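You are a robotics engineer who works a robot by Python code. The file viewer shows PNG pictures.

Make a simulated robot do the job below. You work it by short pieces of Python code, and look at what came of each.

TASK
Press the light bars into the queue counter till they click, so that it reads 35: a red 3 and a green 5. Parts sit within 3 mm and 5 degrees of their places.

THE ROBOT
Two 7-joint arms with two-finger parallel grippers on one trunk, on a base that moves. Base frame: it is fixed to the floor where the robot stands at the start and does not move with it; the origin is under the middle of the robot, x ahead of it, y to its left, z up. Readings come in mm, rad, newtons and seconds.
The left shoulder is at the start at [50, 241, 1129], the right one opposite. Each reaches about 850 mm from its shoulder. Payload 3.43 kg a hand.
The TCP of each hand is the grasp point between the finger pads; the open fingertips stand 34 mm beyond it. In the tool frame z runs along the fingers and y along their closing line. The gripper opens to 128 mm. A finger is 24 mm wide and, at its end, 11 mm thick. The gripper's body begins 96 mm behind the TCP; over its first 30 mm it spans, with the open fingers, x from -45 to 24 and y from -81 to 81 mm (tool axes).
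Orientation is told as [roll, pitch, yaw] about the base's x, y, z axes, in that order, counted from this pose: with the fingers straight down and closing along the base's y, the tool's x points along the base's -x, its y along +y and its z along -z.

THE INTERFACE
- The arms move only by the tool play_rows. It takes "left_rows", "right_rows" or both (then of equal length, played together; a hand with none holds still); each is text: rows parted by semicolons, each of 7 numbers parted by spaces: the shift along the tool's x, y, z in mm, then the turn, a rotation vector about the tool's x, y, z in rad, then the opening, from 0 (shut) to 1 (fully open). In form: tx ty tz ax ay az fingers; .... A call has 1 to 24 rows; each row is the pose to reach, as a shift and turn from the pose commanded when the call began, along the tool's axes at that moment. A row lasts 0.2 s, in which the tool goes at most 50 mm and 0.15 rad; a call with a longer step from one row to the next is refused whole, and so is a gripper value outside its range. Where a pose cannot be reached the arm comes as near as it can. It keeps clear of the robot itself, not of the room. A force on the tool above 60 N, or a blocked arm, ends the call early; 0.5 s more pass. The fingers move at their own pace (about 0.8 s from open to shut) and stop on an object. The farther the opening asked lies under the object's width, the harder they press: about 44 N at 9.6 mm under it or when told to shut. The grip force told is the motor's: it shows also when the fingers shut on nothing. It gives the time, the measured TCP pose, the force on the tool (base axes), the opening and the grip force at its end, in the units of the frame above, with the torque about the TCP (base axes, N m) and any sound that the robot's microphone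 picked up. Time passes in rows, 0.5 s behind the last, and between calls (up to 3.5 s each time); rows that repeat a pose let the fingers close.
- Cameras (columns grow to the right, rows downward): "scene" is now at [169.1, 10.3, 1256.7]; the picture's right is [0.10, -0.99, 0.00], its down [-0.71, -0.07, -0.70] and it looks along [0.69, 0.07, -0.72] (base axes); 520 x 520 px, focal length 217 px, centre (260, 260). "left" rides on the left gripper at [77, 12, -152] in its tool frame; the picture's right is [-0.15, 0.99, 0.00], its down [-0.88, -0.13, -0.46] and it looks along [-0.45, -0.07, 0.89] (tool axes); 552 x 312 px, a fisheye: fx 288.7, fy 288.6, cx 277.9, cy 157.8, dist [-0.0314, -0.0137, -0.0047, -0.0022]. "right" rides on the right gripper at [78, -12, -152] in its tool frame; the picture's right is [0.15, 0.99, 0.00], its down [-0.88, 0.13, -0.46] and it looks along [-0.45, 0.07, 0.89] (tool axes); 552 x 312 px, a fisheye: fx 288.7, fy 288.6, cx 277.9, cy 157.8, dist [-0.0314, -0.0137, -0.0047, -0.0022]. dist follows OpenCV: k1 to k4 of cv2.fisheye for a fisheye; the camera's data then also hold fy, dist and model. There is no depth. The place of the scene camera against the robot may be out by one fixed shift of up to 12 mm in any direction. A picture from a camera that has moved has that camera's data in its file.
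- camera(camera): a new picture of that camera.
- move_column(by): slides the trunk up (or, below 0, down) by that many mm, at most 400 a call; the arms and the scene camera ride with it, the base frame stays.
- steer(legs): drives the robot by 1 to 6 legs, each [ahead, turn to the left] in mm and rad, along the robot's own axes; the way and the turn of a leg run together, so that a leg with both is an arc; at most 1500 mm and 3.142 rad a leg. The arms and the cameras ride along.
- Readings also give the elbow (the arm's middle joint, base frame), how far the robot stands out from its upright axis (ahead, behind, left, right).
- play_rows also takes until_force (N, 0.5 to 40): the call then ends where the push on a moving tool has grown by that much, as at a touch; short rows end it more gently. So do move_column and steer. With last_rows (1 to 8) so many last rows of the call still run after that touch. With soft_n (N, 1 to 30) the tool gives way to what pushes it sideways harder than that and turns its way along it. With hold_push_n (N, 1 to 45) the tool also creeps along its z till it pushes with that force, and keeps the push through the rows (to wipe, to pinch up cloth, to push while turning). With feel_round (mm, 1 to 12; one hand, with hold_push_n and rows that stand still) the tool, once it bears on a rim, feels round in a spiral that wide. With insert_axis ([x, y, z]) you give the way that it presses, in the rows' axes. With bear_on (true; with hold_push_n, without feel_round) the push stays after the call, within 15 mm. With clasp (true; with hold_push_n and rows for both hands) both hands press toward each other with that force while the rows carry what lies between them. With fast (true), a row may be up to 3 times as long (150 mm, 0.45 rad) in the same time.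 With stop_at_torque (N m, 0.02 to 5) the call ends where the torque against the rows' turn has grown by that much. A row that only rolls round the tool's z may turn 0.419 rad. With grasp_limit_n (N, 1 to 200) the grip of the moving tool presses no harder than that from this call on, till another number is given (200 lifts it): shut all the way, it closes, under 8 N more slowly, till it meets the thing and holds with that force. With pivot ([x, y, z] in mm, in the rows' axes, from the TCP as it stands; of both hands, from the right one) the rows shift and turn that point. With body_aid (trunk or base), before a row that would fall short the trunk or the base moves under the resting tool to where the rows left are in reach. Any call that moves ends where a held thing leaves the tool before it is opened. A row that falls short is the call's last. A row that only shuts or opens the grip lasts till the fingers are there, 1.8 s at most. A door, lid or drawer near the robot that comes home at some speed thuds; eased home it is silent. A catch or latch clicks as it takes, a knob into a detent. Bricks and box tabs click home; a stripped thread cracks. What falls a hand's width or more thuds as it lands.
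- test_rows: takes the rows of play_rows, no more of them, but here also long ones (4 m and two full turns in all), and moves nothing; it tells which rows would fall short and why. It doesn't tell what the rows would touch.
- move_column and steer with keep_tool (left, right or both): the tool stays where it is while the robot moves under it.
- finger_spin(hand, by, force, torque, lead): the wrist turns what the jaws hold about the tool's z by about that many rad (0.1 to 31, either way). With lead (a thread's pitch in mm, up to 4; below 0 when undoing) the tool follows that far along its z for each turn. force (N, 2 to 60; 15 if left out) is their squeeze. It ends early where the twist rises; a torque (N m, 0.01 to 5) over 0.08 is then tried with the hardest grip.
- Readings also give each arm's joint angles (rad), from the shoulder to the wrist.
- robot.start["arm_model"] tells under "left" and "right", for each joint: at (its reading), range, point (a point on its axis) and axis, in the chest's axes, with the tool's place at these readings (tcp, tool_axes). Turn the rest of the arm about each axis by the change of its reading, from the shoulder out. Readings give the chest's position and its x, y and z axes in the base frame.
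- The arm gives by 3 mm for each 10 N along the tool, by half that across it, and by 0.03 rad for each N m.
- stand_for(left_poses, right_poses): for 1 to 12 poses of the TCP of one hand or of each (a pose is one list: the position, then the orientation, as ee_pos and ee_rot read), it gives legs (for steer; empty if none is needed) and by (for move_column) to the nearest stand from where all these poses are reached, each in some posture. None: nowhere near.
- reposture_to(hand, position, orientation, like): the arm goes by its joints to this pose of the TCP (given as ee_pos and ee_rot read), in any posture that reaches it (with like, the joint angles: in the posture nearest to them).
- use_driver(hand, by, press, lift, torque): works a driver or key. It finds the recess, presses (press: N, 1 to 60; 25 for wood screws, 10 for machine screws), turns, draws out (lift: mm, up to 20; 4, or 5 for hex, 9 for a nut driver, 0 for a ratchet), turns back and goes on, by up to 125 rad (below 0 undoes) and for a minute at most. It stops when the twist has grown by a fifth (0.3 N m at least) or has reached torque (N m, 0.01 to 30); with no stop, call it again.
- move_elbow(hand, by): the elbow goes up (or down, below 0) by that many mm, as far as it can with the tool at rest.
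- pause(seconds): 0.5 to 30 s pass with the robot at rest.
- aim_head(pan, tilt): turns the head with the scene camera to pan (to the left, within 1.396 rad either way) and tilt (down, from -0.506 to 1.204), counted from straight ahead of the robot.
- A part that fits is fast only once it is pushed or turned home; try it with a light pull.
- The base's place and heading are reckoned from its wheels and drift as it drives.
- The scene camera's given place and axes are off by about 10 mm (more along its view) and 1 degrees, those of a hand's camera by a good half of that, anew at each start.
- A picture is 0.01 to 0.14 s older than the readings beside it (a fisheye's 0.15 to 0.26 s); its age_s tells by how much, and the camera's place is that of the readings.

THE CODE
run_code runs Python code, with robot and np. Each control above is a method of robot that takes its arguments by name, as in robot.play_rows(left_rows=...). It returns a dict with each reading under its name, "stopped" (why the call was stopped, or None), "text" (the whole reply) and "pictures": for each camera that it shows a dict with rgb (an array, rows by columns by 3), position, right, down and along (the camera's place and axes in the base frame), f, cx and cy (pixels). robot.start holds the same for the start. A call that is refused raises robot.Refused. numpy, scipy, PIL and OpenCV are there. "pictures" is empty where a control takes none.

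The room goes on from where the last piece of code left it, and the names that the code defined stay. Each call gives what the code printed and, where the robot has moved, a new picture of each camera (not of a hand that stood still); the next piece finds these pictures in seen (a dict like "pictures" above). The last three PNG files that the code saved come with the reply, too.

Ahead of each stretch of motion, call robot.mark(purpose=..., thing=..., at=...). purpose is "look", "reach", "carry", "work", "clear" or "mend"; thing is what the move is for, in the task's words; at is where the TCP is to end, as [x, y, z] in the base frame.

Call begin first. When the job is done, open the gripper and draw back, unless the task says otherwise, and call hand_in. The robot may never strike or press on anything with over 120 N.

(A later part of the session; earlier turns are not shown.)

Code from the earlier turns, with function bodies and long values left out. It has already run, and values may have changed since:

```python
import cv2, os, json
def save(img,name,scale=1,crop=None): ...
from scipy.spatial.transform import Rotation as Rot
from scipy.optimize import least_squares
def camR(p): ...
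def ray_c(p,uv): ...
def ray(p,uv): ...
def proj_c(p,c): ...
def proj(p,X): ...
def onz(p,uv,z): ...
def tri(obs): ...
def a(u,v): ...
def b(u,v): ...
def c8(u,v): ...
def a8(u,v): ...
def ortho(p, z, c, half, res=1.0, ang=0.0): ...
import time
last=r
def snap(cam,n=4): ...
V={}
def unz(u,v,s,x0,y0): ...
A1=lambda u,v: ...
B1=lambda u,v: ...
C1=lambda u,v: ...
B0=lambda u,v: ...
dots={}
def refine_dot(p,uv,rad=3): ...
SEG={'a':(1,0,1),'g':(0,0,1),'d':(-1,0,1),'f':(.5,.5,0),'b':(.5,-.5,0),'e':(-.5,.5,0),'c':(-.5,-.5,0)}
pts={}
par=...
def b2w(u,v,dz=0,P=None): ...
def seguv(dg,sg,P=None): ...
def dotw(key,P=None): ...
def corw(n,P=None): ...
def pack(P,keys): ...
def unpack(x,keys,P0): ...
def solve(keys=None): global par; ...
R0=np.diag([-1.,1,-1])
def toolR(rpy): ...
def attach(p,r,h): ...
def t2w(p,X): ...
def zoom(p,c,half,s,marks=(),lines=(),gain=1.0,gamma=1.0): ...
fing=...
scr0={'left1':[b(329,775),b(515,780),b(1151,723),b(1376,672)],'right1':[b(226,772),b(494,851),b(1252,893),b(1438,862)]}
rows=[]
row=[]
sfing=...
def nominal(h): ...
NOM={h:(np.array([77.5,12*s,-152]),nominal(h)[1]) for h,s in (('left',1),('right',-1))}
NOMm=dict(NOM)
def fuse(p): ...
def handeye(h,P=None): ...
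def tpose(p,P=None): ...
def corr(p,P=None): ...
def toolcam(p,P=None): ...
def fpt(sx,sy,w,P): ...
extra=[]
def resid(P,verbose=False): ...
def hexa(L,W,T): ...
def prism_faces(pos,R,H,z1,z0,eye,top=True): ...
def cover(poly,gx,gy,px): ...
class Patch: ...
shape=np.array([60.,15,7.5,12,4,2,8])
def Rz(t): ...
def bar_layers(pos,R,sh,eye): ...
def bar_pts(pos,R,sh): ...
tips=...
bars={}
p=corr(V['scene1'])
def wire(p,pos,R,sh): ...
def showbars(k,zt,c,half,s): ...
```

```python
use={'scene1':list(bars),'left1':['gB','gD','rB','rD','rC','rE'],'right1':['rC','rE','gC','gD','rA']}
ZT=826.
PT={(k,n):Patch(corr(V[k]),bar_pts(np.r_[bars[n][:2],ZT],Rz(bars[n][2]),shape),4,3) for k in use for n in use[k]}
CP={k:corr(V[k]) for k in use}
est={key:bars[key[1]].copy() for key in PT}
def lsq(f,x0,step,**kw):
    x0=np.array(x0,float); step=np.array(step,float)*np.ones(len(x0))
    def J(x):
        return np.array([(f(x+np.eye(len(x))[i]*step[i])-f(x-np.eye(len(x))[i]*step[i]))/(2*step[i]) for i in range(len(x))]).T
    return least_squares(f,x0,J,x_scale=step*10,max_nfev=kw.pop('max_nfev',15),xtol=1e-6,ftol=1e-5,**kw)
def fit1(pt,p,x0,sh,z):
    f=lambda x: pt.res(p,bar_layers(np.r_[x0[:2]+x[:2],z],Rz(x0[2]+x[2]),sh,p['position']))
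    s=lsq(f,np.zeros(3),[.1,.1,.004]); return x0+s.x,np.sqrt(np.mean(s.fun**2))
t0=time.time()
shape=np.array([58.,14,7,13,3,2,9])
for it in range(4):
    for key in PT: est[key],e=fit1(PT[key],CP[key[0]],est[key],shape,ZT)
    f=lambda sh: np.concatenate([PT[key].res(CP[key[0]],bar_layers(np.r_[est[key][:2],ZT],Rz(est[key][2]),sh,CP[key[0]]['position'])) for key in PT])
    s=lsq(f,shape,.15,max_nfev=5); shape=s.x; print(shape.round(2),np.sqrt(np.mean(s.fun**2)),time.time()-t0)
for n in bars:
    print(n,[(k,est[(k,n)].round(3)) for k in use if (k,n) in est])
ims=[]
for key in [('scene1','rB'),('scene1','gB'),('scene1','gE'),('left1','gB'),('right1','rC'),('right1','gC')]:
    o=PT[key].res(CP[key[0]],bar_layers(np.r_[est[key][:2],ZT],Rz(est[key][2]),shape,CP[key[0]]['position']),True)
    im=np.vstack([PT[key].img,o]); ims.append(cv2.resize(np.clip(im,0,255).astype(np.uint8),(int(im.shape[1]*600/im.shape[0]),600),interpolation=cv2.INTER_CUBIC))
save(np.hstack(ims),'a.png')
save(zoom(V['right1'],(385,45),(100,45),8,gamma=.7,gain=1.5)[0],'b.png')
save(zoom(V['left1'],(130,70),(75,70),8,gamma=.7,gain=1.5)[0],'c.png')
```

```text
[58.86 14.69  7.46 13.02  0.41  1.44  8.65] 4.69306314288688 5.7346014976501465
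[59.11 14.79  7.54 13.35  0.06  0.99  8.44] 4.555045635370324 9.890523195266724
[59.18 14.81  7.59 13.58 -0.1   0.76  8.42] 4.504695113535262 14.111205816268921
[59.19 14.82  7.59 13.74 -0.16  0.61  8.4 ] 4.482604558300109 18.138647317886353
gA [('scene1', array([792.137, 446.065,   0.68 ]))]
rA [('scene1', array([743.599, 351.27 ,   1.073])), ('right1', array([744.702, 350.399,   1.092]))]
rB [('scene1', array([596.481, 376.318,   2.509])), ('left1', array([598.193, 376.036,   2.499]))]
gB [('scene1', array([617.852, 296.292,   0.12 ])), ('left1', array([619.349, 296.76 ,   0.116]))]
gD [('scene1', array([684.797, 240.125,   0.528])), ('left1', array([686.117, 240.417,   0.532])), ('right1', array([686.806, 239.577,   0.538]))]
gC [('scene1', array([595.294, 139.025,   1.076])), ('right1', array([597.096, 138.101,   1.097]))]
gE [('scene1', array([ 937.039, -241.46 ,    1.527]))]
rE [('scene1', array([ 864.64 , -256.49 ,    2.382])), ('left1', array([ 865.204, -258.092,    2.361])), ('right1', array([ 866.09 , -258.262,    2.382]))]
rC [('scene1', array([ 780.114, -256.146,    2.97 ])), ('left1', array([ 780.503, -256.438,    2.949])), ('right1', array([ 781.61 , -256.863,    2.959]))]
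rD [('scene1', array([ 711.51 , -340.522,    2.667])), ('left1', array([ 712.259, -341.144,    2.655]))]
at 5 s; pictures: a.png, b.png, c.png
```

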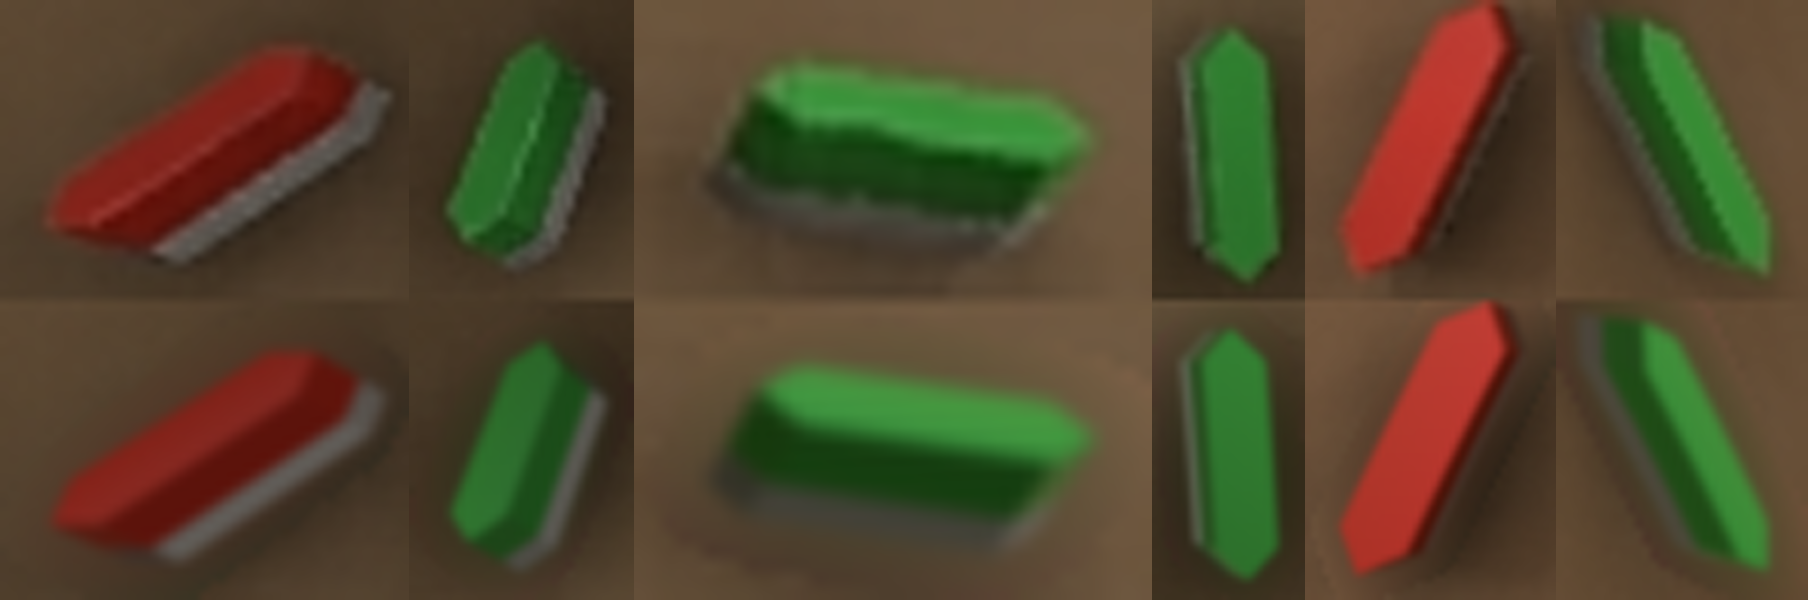

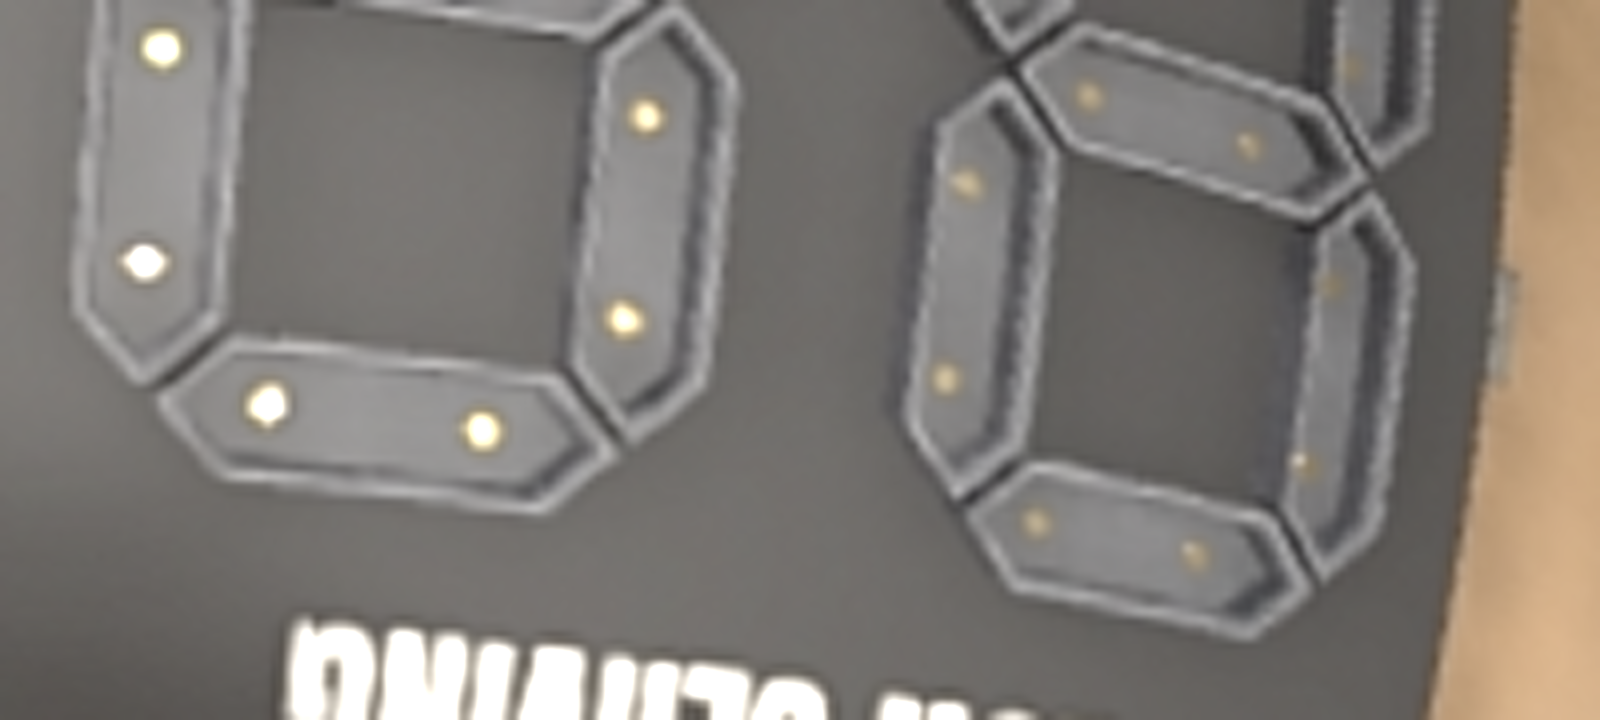

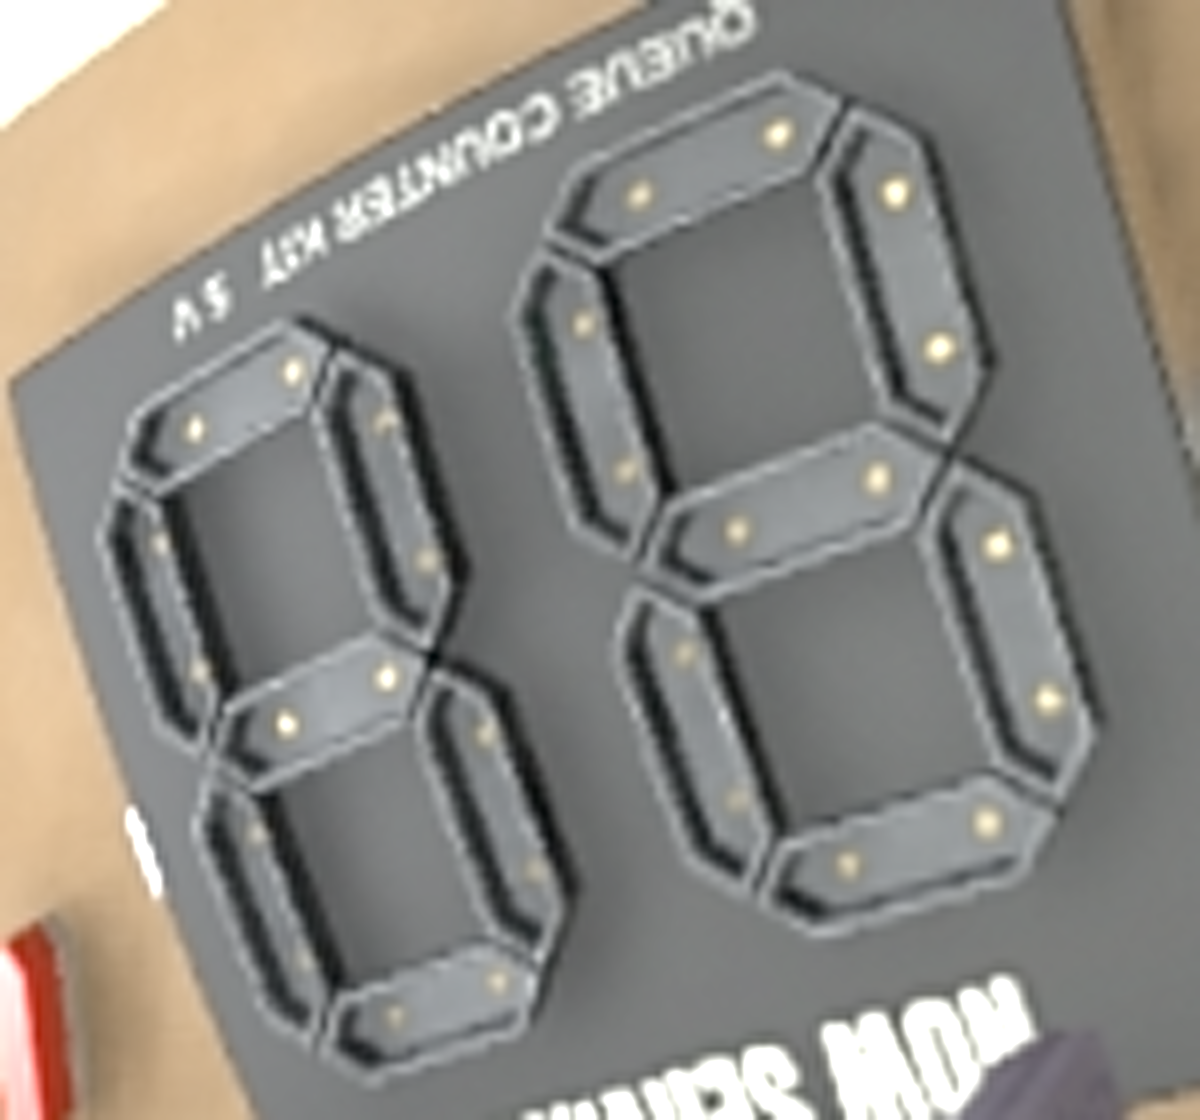

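```python
from scipy.ndimage import map_coordinates
from scipy.optimize import minimize
def rimpts(dg,sg,L,W,dz,n=8,P=None):
    u,v,h=seguv(dg,sg,P); H=hexa(L,W,W/2); Q=[]
    for i in range(6):
        m=n*3 if i in(1,4) else n
        for t in (np.arange(m)+.5)/m: Q.append(H[i]*(1-t)+H[(i+1)%6]*t)
    Q=np.array(Q)
    if h: Q=Q[:,::-1]
    return b2w(u+Q[:,0],v+Q[:,1],np.full(len(Q),dz),P).T
def rimscore(x,ks):
    X=np.vstack([rimpts(dg,sg,*x) for dg in '35' for sg in SEG]); s=0
    for k in ks:
        uv=proj(CP[k],X); ok=(uv[:,1]>3)
        s+=map_coordinates(V[k]['rgbf'].mean(2),uv[ok].T[::-1],order=3).mean()
    return -s
for ks in (['left1'],['right1'],['scene1']):
    s=minimize(rimscore,[66,19,6],args=(ks,),method='Nelder-Mead'); print(ks,s.x.round(2),s.fun)
for n in bars: bars[n]=np.mean([est[(k,n)]+([1.2,-.3,0] if k=='scene1' else 0) for k in use if (k,n) in est],0)
shape=np.array([59.6,15,7.5,14,0,0.3,8.2])
def slot(name):
    u,v,h=seguv(name[0],name[1]); return b2w(u,v),par['board'][3]+h*np.pi/2
for s_ in ['3a','3b','3g','3c','3d','5a','5f','5g','5c','5d']: print(s_,slot(s_)[0].round(1),np.degrees(slot(s_)[1]).round(1))
for n in bars: print(n,bars[n][:2].round(1),np.degrees(bars[n][2]).round(1))
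CMD={h:[np.array(last[h+'_ee_pos'],float),toolR([0,0,0.152])] for h in ['left','right']}
for h in CMD: CMD[h][0]=tpose(V[h+'1'])[0]
def mkrows(h,poses):
    p0,Rc=CMD[h]; rows=[]
    for p,R,w in poses:
        t=Rc.T@(np.array(p)-p0); rv=Rot.from_matrix(Rc.T@R).as_rotvec()
        rows.append('%.2f %.2f %.2f %.4f %.4f %.4f %.4f'%(*t,*rv,w))
    return '; '.join(rows)
Y=lambda yaw: toolR([0,0,yaw])
plan={'left':[('gD','5f'),('gB','5c'),('gC','5d'),('gA','5g'),('rA','3g'),('rB','3d')],'right':[('rC','3b'),('rD','3c'),('rE','3a'),('gE','5a')]}
def yw(h,t):
    t=t%np.pi
    return t if h=='left' else (t-np.pi if t>0.8 else t)
for h in plan:
    for n,s_ in plan[h]:
        sp,sy=slot(s_); bb=bars[n]
        ps=[(np.r_[bb[:2],900],Y(yw(h,bb[2])),.3),(np.r_[bb[:2],848],Y(yw(h,bb[2])),.3),(np.r_[bb[:2],920],Y(yw(h,bb[2])),.3),(np.r_[sp[:2],920],Y(yw(h,sy)),.3),(np.r_[sp[:2],858],Y(yw(h,sy)),.3)]
        print(h,n,s_,robot.test_rows(**{h+'_rows':mkrows(h,ps)})['text'])
```

```text
['left1'] [64.73 18.85 10.92] -73.7048568725586
['right1'] [65.22 18.88 10.34] -70.6387939453125
['scene1'] [65.12 18.75 10.41] -66.35829162597656
3a [744.3  18.2 825.7] 103.4
3b [717.7 -25.1 825.7] 13.4
3g [674.4   1.5 825.7] 103.4
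3c [647.8 -41.8 825.7] 13.4
3d [604.5 -15.2 825.7] 103.4
5a [ 773.5 -104.1  825.7] 103.4
5f [730.2 -77.4 825.7] 13.4
5g [ 703.6 -120.7  825.7] 103.4
5c [ 677.  -164.   825.7] 13.4
5d [ 633.7 -137.4  825.7] 103.4
gA [793.3 445.8] 39.0
rA [744.8 350.7] 62.0
rB [597.9 376. ] 143.5
gB [619.2 296.4] 6.7
gD [686.3 239.9] 30.5
gC [596.8 138.4] 62.2
gE [ 938.2 -241.8] 87.5
rE [ 865.7 -257.7] 136.1
rC [ 781.1 -256.6] 169.6
rD [ 712.5 -341. ] 152.5
left gD 5f every row is in reach
left gB 5c every row is in reach
left gC 5d every row is in reach
left gA 5g every row is in reach
left rA 3g every row is in reach
left rB 3d every row is in reach
right rC 3b every row is in reach
right rD 3c every row is in reach
right rE 3a every row is in reach
right gE 5a every row is in reach
at 5 s; pictures: scene
```

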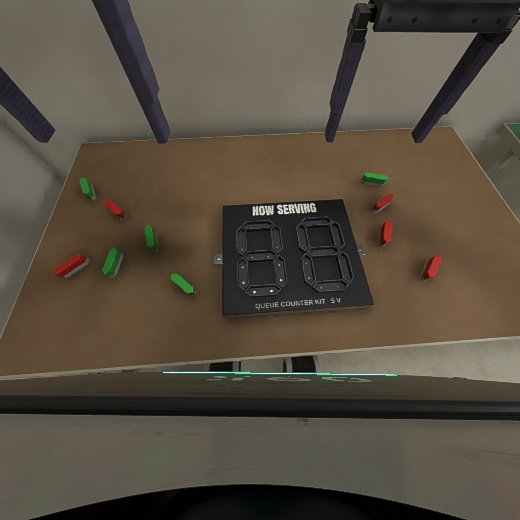

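```python
from scipy.spatial.transform import Slerp
from math import comb
WID={'left':1.0,'right':1.0}
LOG=[]
def brief(r,h):
    print('t',r['t'],'stopped:',r['stopped'],'| pos',r[h+'_ee_pos'],'rot',r[h+'_ee_rot'],'F',r[h+'_ft_force'],'M',r[h+'_moment'],'w',r[h+'_width'],'g',r[h+'_grasp_force'],'| q',r[h+'_joint angles'],'elbow',r[h+'_elbow'],'chest',r['chest position'])
    for l in r['text'].split('\n'):
        if not l.startswith(('t:','left_','right_','trunk travel','robot x','stands out','chest ','head pan')): print('   >',l)
def play(h,poses,**kw):
    global last
    r=robot.play_rows(**{h+'_rows':mkrows(h,poses)},**kw); last=r; LOG.append({k:v for k,v in r.items() if k!='pictures'})
    CMD[h]=[np.array(poses[-1][0],float),poses[-1][1]]; WID[h]=poses[-1][2]
    brief(r,h); return r
def sync(h):
    CMD[h]=[np.array(last[h+'_ee_pos'],float),toolR(last[h+'_ee_rot'])]
def bez(C,n=400):
    C=np.array(C,float); m=len(C)-1; t=np.linspace(0,1,n)[:,None]
    return sum(comb(m,i)*t**i*(1-t)**(m-i)*C[i] for i in range(m+1))
def sstep(x): x=np.clip(x,0,1); return x*x*(3-2*x)
def trap(x,a_=0.3):
    x=np.clip(x,0,1); v=1/(1-a_)
    return np.where(x<a_,v*x*x/(2*a_),np.where(x>1-a_,1-v*(1-x)**2/(2*a_),v*(x-a_/2)))
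def flow(h,p1,R1,w1,up=0,up2=40,down=40,vmax=42,start=None,nmin=4):
    p0,Ra,w0=start or (CMD[h][0],CMD[h][1],WID[h]); p1=np.array(p1,float); z=np.array([0,0,1.])
    q0=p0+up*z; C=[q0]+([q0+up2*z] if up2 else [])+([p1+down*z] if down else [])+[p1]
    Pp=np.vstack([p0,bez(C)]); s=np.r_[0,np.cumsum(np.linalg.norm(np.diff(Pp,axis=0),axis=1)+1e-9)]
    sl=Slerp([0,1],Rot.from_matrix([Ra,R1])); ang=Rot.from_matrix(Ra.T@R1).magnitude()
    for n in range(nmin,25):
        t=np.arange(n+1)/n; ss=trap(t,.38)*s[-1]; t_up=np.interp(up,ss,t)
        fr=trap((t-t_up)/(1-t_up),.2)
        if np.diff(ss).max()<=vmax and np.diff(fr).max()*ang<=0.14: break
    return [(np.array([np.interp(ss[i],s,Pp[:,j]) for j in range(3)]),sl(float(np.clip(fr[i],0,1))).as_matrix(),w0+(w1-w0)*fr[i]) for i in range(1,n+1)]
def view(h,name,n=6):
    p,_=snap(h,n); attach(p,last,h); p['pre']=False; p['name']=name; p['cmd']=(CMD[h][0].copy(),CMD[h][1].copy()); p['q']=last[h+'_joint angles']; V[name]=p; fuse(p); return p
def fmask(p,pad=3,zt=36):
    M=np.ones(p['rgb'].shape[:2],np.uint8); tc=toolcam(p); w=p['w']/2
    for sg in (-1,1):
        for za,zb,ta,tb,xa,xb in ((zt,-8,11,14,12.5,13),(-8,-96,22,26,14,18)):
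            X=[[sx*xx,sg*(w+dy),z] for sx in(-1,1) for z,th,xx in((za,ta,xa),(zb,tb,xb)) for dy in (0,th)]
            cv2.fillConvexPoly(M,cv2.convexHull(np.round(proj(tc,X)).astype(np.int32)),0)
    return cv2.erode(M,np.ones((2*pad+1,)*2,np.uint8))
def fitbar(p,n,show=True):
    cp=corr(p); e=bars[n].copy()
    for it in range(2):
        pt=Patch(cp,bar_pts(np.r_[e[:2],ZT],Rz(e[2]),shape),6,2,fmask(p),0.5); e,err=fit1(pt,cp,e,shape,ZT)
    print(n,'was',bars[n].round(3),'now',e.round(3),'rms',round(err,2))
    if show: save(zoom(cp,proj(cp,np.r_[e[:2],ZT])[0],(110,80),5,lines=wire(cp,np.r_[e[:2],ZT],Rz(e[2]),shape))[0],'a.png')
    return e
OPEN=36/128; ZH=885
h='right'; n='rC'
tgt=np.r_[bars[n][:2],ZH]
robot.mark(purpose="reach",thing="a red light bar",at=[*map(float,bars[n][:2].round(1)),852.0])
ps=flow(h,tgt,Y(yw(h,bars[n][2])),OPEN,up2=0,down=70); print(len(ps))
play(h,ps); print(CMD[h][0])
p=view(h,'R_rC_h'); e=fitbar(p,n)
```

```text
8
t 6.9 stopped: None | pos [780.2, -257.0, 882.9] rot [-0.003, 0.002, -0.185] F [0.0, 0.8, 0.1] M [-0.01, 0.01, 0.0] w 36.1 g 0.0 | q [1.47, 1.033, -1.478, 2.002, -1.614, 1.599, -1.84] elbow [631.3, -516.0, 1113.6] chest [333.7, -58.9, 1127.1]
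   > right joints allow a turn about the tool's z of: [4.712, -1.047]
[ 781.14245534 -256.58216644  885.        ]
rC was [ 781.142 -256.582    2.959] now [ 778.997 -257.753    2.951] rms 5.95
at 7 s; pictures: scene, right, a.png
```

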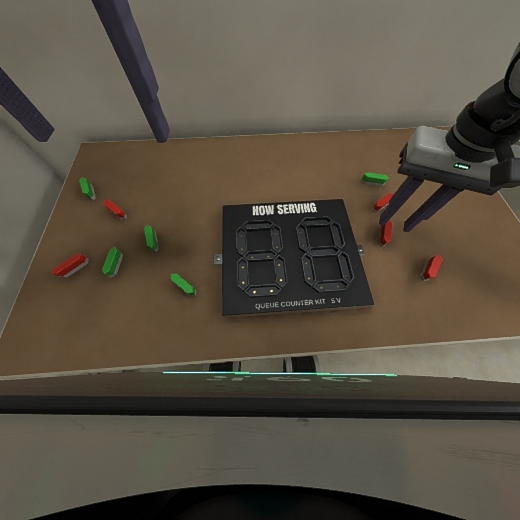

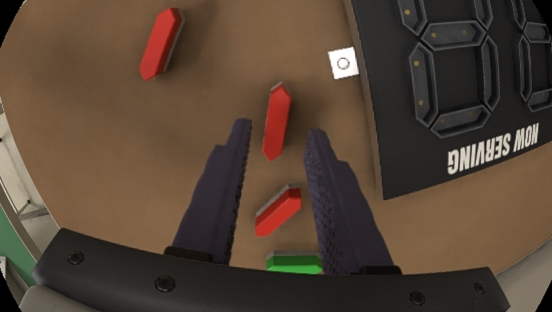

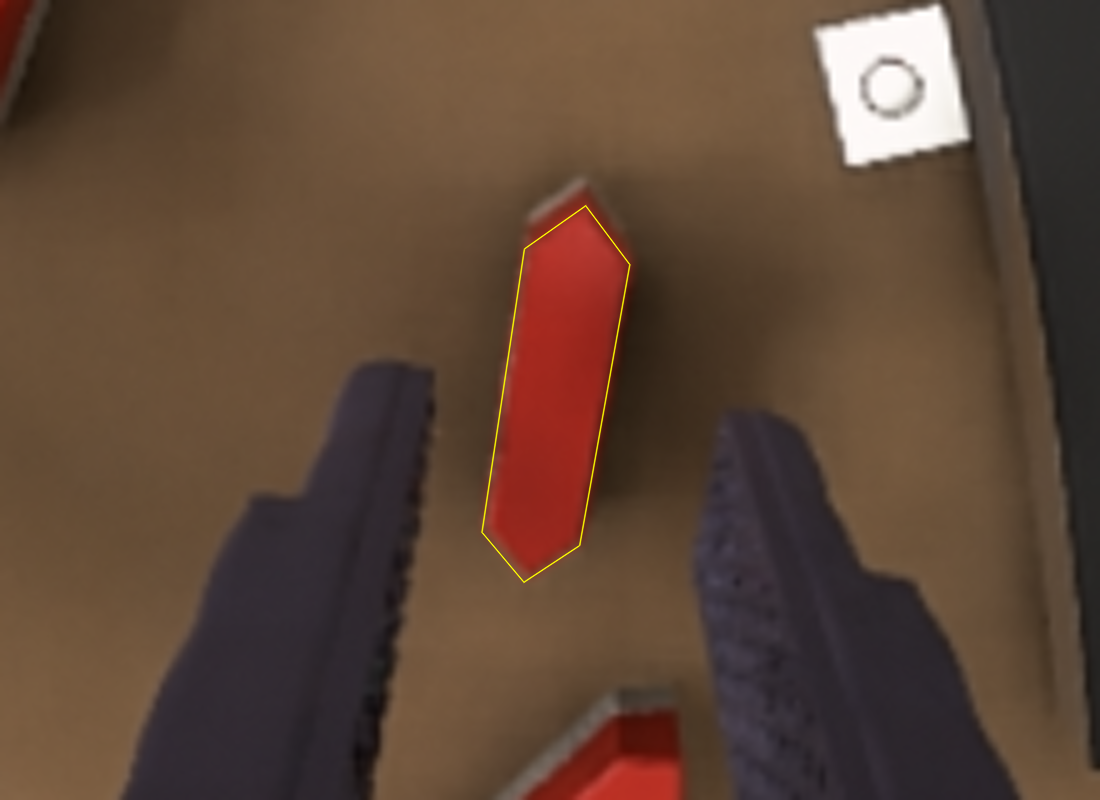

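```python
print(p['tp'],p['position']-p['fR']@NOMm['right'][0],p['fp'], seen['scene']['position'], seen['right']['position'], p['position'])
filled=set()
def autodots(p,show=True,minpk=8,extra_mask=None):
    cp=corr(p); M=fmask(p,4); D={}; ms=[]
    if extra_mask is not None: M=M*extra_mask
    for s_ in filled:
        sp,sy=slot(s_); X=bar_pts(sp+[0,0,22],Rz(sy),shape+[5,3,1,0,0,0,0]); cv2.fillConvexPoly(M,cv2.convexHull(np.round(proj(cp,X)).astype(np.int32)),0)
    for dg in '35':
        for sg in SEG:
            for e_ in (1,-1):
                key=(dg,sg,e_); X=dotw(key); uv=proj(cp,X)[0]
                if not(8<uv[0]<544 and 8<uv[1]<228) or np.hypot(uv[0]-278,uv[1]-158)>265 or not M[int(uv[1]),int(uv[0])]: continue
                d_=cp['position']-X; o=(Rz(slot(dg+sg)[1]).T@d_)/d_[2]*10.5
                if abs(o[1])>5.5 or o[0]*e_+abs(o[1])>11: continue
                rad=max(2,2.6*288/np.linalg.norm(d_))
                n_,pk=refine_dot(p,uv,rad+1.5); n_,pk=refine_dot(p,n_,rad)
                if pk>minpk and np.linalg.norm(n_-uv)<5: D[key]=n_; ms.append(n_)
    dots[p['name']]=D; par['v_'+p['name']]=par.get('v_'+p['name'],np.zeros(6))
    if D: 
        dd=np.array([D[k]-proj(cp,dotw(k))[0] for k in D]); print(len(D),'dots; mean off',dd.mean(0).round(2),'sd',dd.std(0).round(2))
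    if show: save(zoom(p,(276,156),(276,156),3,marks=ms,gamma=.8)[0],'b.png')
autodots(p)
bobs={}
for (k,n_),e_ in est.items(): bobs[(k,n_)]=proj(CP[k],np.r_[e_[:2],ZT])[0]
for n_ in ['rC','rD','rE']:
    e_=fitbar(p,n_,False); bobs[(p['name'],n_)]=proj(corr(p),np.r_[e_[:2],ZT])[0]
for n_ in bars: par['b_'+n_]=bars[n_][:2].copy()
par['zt']=np.array([826.])
def bres(P):
    C={k:corr(V[k],P) for k in set(k for k,_ in bobs)}
    return np.concatenate([(proj(C[k],np.r_[P['b_'+n_],P['zt']])[0]-uv)/0.35 for (k,n_),uv in bobs.items()])
extra[:]=[bres]
o=np.round(proj(corr(p),np.r_[e[:2],ZT])[0]-[110,80]).astype(int)
fing[p['name']]={(1,-1):unz(434,369,5,*o),(1,1):unz(724,409,5,*o),(-1,1):unz(694,550,5,*o)}
solve(); print(bres(par).round(1))
```

```text
[ 780.2 -257.   882.9] [ 779.80958755 -254.76423492  884.10474193] [ 780.00479378 -255.88211746  883.50237096] [ 476.4  -38.  1227.7] [ 702.  -252.3 1036.4] [ 702.  -252.3 1036.4]
6 dots; mean off [-0.1  -1.08] sd [0.11 0.26]
rC was [ 781.142 -256.582    2.959] now [ 778.997 -257.753    2.951] rms 5.95
rD was [ 712.484 -340.983    2.661] now [ 711.535 -340.832    2.661] rms 6.17
rE was [ 865.711 -257.714    2.375] now [ 863.351 -259.597    2.374] rms 5.49
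scene1 [0.47, 0.53, 0.52]
left1 [0.67, 0.59, 0.25, 0.49]
right1 [0.81, 0.62, 0.62, 0.22]
scene0 [0.58]
left0 [0.58]
right0 [1.02, 0.61]
R_rC_h [0.36, 2.41]
scene [-6.9936 -3.0233 14.3165 -0.009  -0.005  -0.0101] +- [0.994 1.439 1.125 0.003 0.002 0.001]
left [ 1.1266 -2.2301 -4.4941 -0.0166 -0.0033 -0.0035] +- [0.823 0.249 1.145 0.002 0.001 0.001]
right [-3.8004 -1.0822 11.5705  0.0057  0.0123  0.0035] +- [0.802 0.318 1.146 0.002 0.002 0.001]
odo [ 3.9331 -1.4528  0.005  -0.0037] +- [0.916 1.785 0.743 0.003]
board [688.623  -59.3321 825.6112   0.2322] +- [0.843 0.378 1.225 0.002]
geo [ 71.8377  71.8913 125.715   32.0002] +- [0.155 0.182 0.226 0.118]
cor [ 137.3849 -110.2211  138.3904   -2.8675] +- [0.565 0.543 0.383 0.786]
fing [11.4713 -0.0723  0.9235 34.0825] +- [0.157 0.667 0.209 0.978]
scr [  22.5679   29.6027   53.8727 -104.5131 -104.4354] +- [1.124 0.48  0.861 1.324 1.326]
v_left1 [ 0.1074  0.1637  0.0169  0.0002 -0.0004 -0.    ] +- [0.463 0.491 0.431 0.001 0.001 0.001]
v_right1 [-0.4493 -0.0421 -0.0856 -0.0003  0.0002 -0.0021] +- [0.506 0.379 0.395 0.001 0.001 0.002]
v_right0 [ 0.0927  0.0752 -0.1033 -0.      0.0001  0.0001] +- [0.48  0.456 0.48  0.001 0.001 0.001]
v_R_rC_h [ 0.4628 -0.1029  0.2102 -0.0001 -0.0002  0.0013] +- [0.531 0.413 0.427 0.001 0.001 0.002]
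b_gA [794.4413 447.7349] +- [1.712 1.801]
b_rA [745.3111 352.8897] +- [1.234 1.278]
b_rB [597.9002 378.0846] +- [1.117 1.086]
b_gB [619.1879 298.0498] +- [1.05  0.891]
b_gD [686.4645 241.5004] +- [1.02  0.818]
b_gC [596.0241 140.441 ] +- [1.02  0.817]
b_gE [ 939.2309 -243.4915] +- [1.831 1.121]
b_rE [ 866.1452 -259.5322] +- [1.119 0.573]
b_rC [ 780.6416 -257.8579] +- [0.972 0.491]
b_rD [ 711.9738 -342.4294] +- [0.947 0.714]
zt [823.8936] +- [1.295]
[-0.  -0.  -0.1  0.2  0.3 -0.1  0.1 -0.2  0.2 -0.3 -0.1 -0.1 -0.  -0.   1.5  0.3  0.3  0.5 -0.1 -0.3  0.  -0.1  0.5  0.1  0.3 -0.2  0.4 -0.2  0.2 -0.1  0.4
  0.4 -0.1 -0.8 -0.5 -0.3 -0.1 -0.1 -0.5 -0.7 -0.3  0.1  0.2  0.6 -0.2 -0.1  0.7  0. ]
at 7 s; pictures: b.png
```

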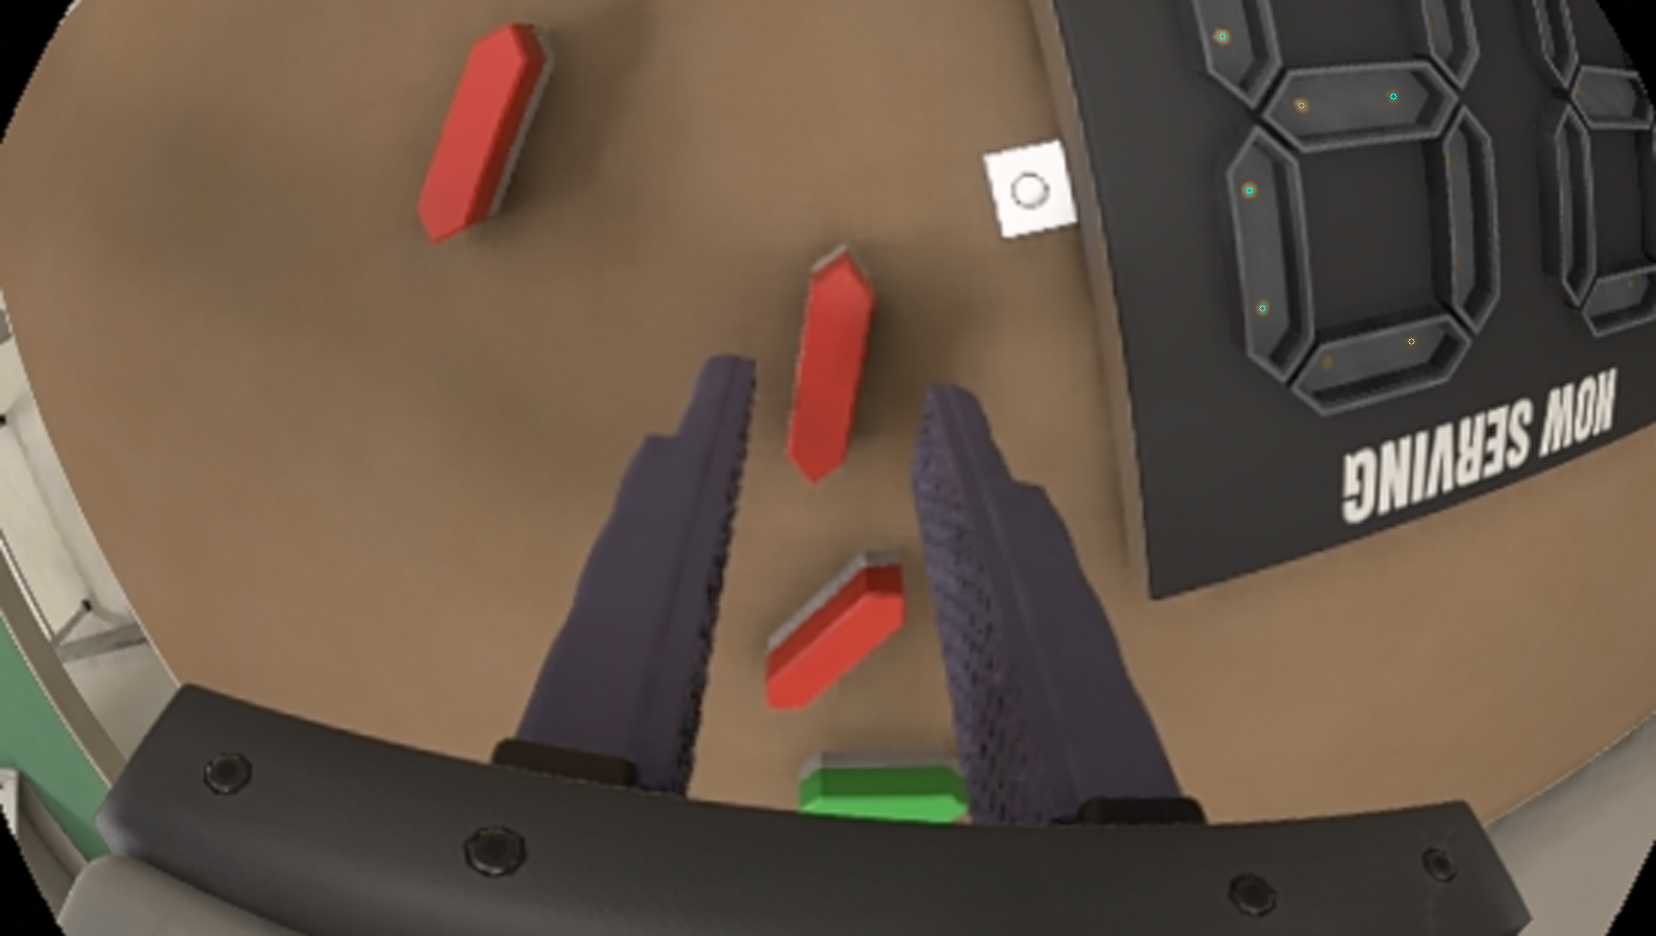

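```python
k=p['name']; print((proj(toolcam(p),[fpt(*key,p['w'],par) for key in fing[k]])-np.array(list(fing[k].values()))).round(2))
ZT=float(par['zt'][0])
for n_ in bars: bars[n_][:2]=par['b_'+n_]
shape=np.array([59.6,14.9,7.5,14,0,0.3,8.2])
DEPTH=7.2
def grip(h,n,p):
    e=fitbar(p,n,False); tp,tR=tpose(p)
    want=np.r_[e[:2],ZT+34-DEPTH]; dR=Y(yw(h,e[2]))@tR.T; rv=Rot.from_matrix(dR).as_rotvec(); print('shift',(want-tp).round(2),'turn',rv.round(4))
    p1=CMD[h][0]+want-tp; R1=Rz(rv[2])@CMD[h][1]
    ps=flow(h,p1,R1,WID[h],up2=0,down=20,vmax=14)+[(p1,R1,0.0)]*2
    return play(h,ps)
HELD={}
def fitheld(p,show=True):
    tc=toolcam(p); x=np.array([0,0,34-DEPTH,0.,0.]); Rb=lambda x: Rot.from_rotvec([0,x[4],x[3]]).as_matrix()@R0
    for it in range(2):
        pt=Patch(tc,bar_pts(x[:3],Rb(x),shape),5,2,fmask(p,1,35),0.5)
        f=lambda d_: np.r_[pt.res(tc,bar_layers((x+d_)[:3],Rb(x+d_),shape,tc['position'])),(x+d_)[4]/0.01*40]
        s=lsq(f,np.zeros(5),[.1,.1,.2,.004,.01],loss='soft_l1',f_scale=15); x=x+s.x
    print('held',x.round(3),'rms',np.sqrt(np.mean(s.fun**2)).round(2),'px',proj(tc,x[:3]).round(2))
    if show: save(zoom(tc,proj(tc,x[:3])[0],(110,80),5,lines=wire(tc,x[:3],Rb(x),shape),gamma=.8)[0],'a.png')
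    return x
r=grip(h,n,p)
p=view(h,'R_rC_g'); x=fitheld(p); autodots(p,False); print(p['fp'],CMD[h][0])
```

```text
[[ 0.04 -0.04]
 [ 0.21 -0.02]
 [-0.27  2.93]]
rC was [ 780.642 -257.858    2.959] now [ 780.147 -257.803    2.953] rms 5.46
shift [ -0.32  -1.82 -33.02] turn [ 0.0002 -0.0035 -0.0046]
t 8.9 stopped: None | pos [780.8, -257.3, 851.1] rot [-0.003, 0.003, -0.185] F [0.6, -0.3, 0.8] M [0.0, 0.0, -0.03] w 13.5 g 44.2 | q [1.407, 1.033, -1.508, 1.991, -1.677, 1.536, -1.848] elbow [627.9, -516.1, 1097.4] chest [333.7, -58.9, 1127.1]
   > right joints allow a turn about the tool's z of: [4.887, -1.047]
held [-11.214   0.387  73.55    0.138   0.157] rms 12.99 px [[275.94 132.74]]
2 dots; mean off [0.31 0.14] sd [0.01 0.03]
[ 780.85253973 -257.1744394   851.50191594] [ 780.82231074 -258.39998894  851.98101165]
at 9 s; pictures: scene, right, a.png
```

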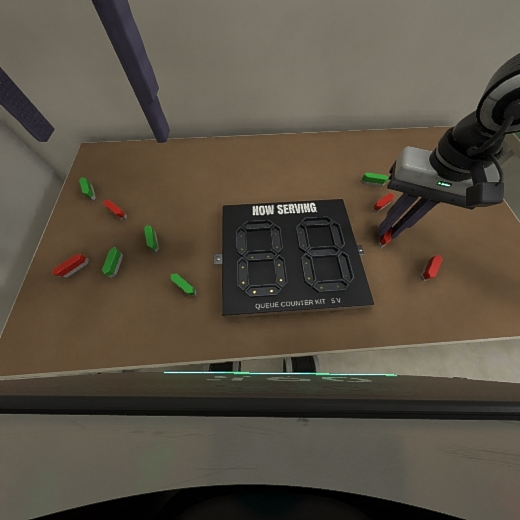

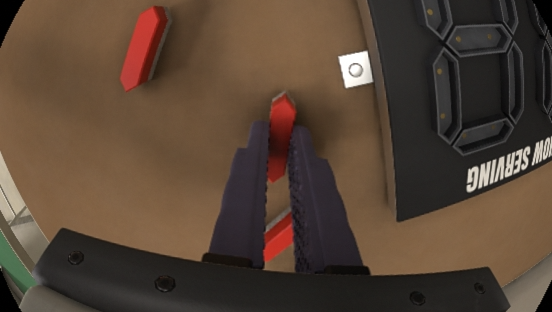

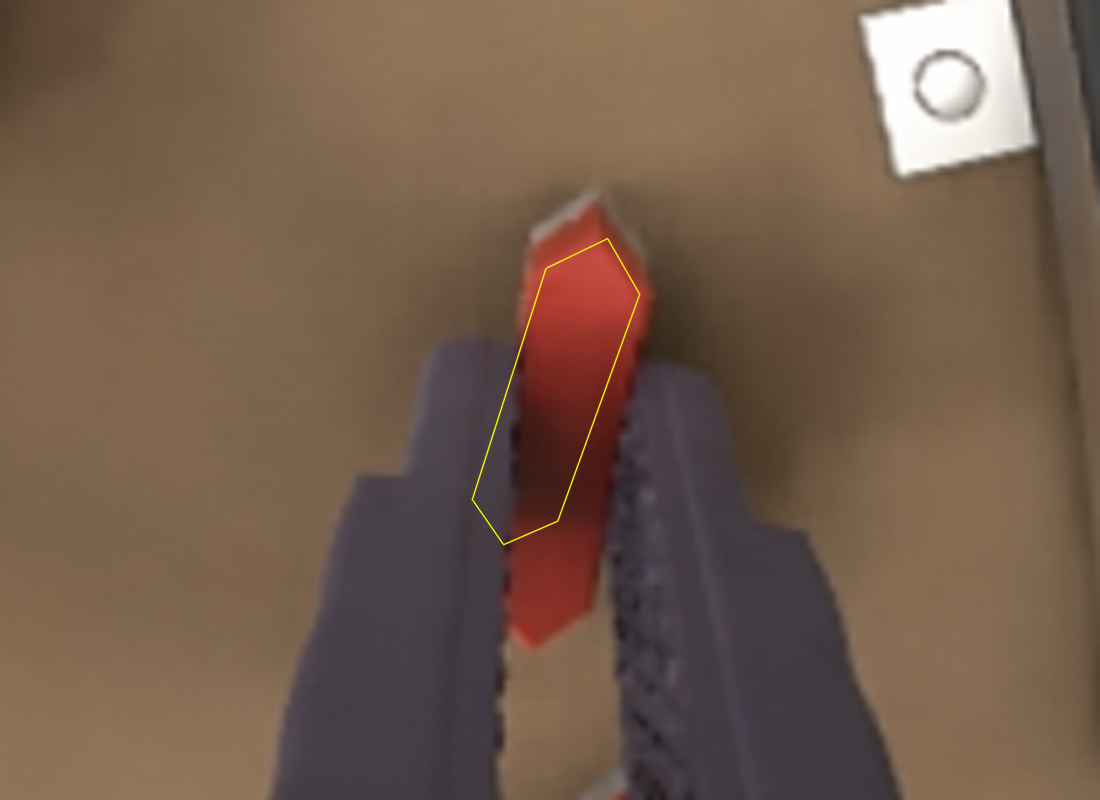

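```python
del fing['R_rC_h'][(-1,1)]
def fitheld(p,show=True,x0=None,sz=0.7):
    tc=toolcam(p); x=np.array([0,0,34-DEPTH,0.,0.]) if x0 is None else np.array(x0,float); z0=x[2]; Rb=lambda x: Rot.from_rotvec([0,x[4],x[3]]).as_matrix()@R0
    for it in range(2):
        pts_=[]
        for sg in (1,-1):
            X=bar_pts(x[:3],Rb(x),shape); X=X[X[:,0]*sg>0]
            if sg<0: X=X[X[:,2]<x[2]+5]
            pts_.append(Patch(tc,X,5,3,fmask(p,1,35),0.5))
        f=lambda d_: np.r_[np.concatenate([pt.res(tc,bar_layers((x+d_)[:3],Rb(x+d_),shape,tc['position'])) for pt in pts_]),(x+d_)[4]/0.01*40,((x+d_)[2]-z0)/sz*40]
        s=lsq(f,np.zeros(5),[.1,.1,.2,.004,.01]); x=x+s.x
    print('held',x.round(3),'rms',np.sqrt(np.mean(s.fun**2)).round(2),'px',proj(tc,x[:3]).round(2))
    if show: save(zoom(tc,proj(tc,x[:3])[0],(110,80),5,lines=wire(tc,x[:3],Rb(x),shape),gamma=.8)[0],'a.png')
    return x
x=fitheld(p); HELD[h]=x
ZS=825.6+22.2+34-DEPTH   # TCP z with bar on the socket floor
def carry(h,s_,thing):
    sp,sy=slot(s_); x=HELD[h]; R1=Y(yw(h,sy)); p1=np.r_[sp[:2],ZS+10.5+9]-R1@[x[0],x[1],0]
    robot.mark(purpose="carry",thing=thing,at=[float(round(p1[0],1)),float(round(p1[1],1)),round(ZS,1)])
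    ps=flow(h,p1+[0,0,0.7],R1,0.0,up=45,up2=45,down=55); print(len(ps),[q[0].round().tolist() for q in ps])
    return play(h,ps)
assert abs(x[0])<2 and abs(x[1])<1.5
r=carry(h,'3b','a red light bar, for the upper right of the 3')
p=view(h,'R_3b_h'); x=fitheld(p)
def heldmask(p,x):
    M=np.ones(p['rgb'].shape[:2],np.uint8); cv2.fillConvexPoly(M,cv2.convexHull(np.round(proj(toolcam(p),bar_pts(x[:3],R0,shape))).astype(np.int32)),0); return cv2.erode(M,np.ones((15,15),np.uint8))
autodots(p,extra_mask=heldmask(p,x))
```

```text
held [ 0.064 -0.191 27.251 -0.004  0.003] rms 4.77 px [[277.94 143.47]]
13 [[781.0, -258.0, 856.0], [781.0, -258.0, 868.0], [781.0, -258.0, 887.0], [778.0, -249.0, 911.0], [770.0, -218.0, 924.0], [760.0, -181.0, 931.0], [750.0, -143.0, 933.0], [739.0, -106.0, 932.0], [730.0, -72.0, 927.0], [723.0, -47.0, 919.0], [719.0, -31.0, 909.0], [718.0, -25.0, 899.0], [717.0, -25.0, 895.0]]
t 11.8 stopped: None | pos [718.5, -25.3, 894.5] rot [0.0, 0.001, 0.237] F [0.5, -0.2, 0.0] M [0.02, 0.0, 0.02] w 13.5 g 43.9 | q [1.529, 0.325, -1.522, 1.847, -1.599, 1.616, -1.705] elbow [731.5, -327.3, 1117.7] chest [334.7, -59.6, 1129.5]
   > right joints allow a turn about the tool's z of: [4.712, -1.222]
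held [ 0.636 -0.154 26.524 -0.002  0.002] rms 6.94 px [[278.15 143.13]]
14 dots; mean off [-0.14 -0.22] sd [1.25 1.47]
at 12 s; pictures: scene, right, a.png, b.png
```

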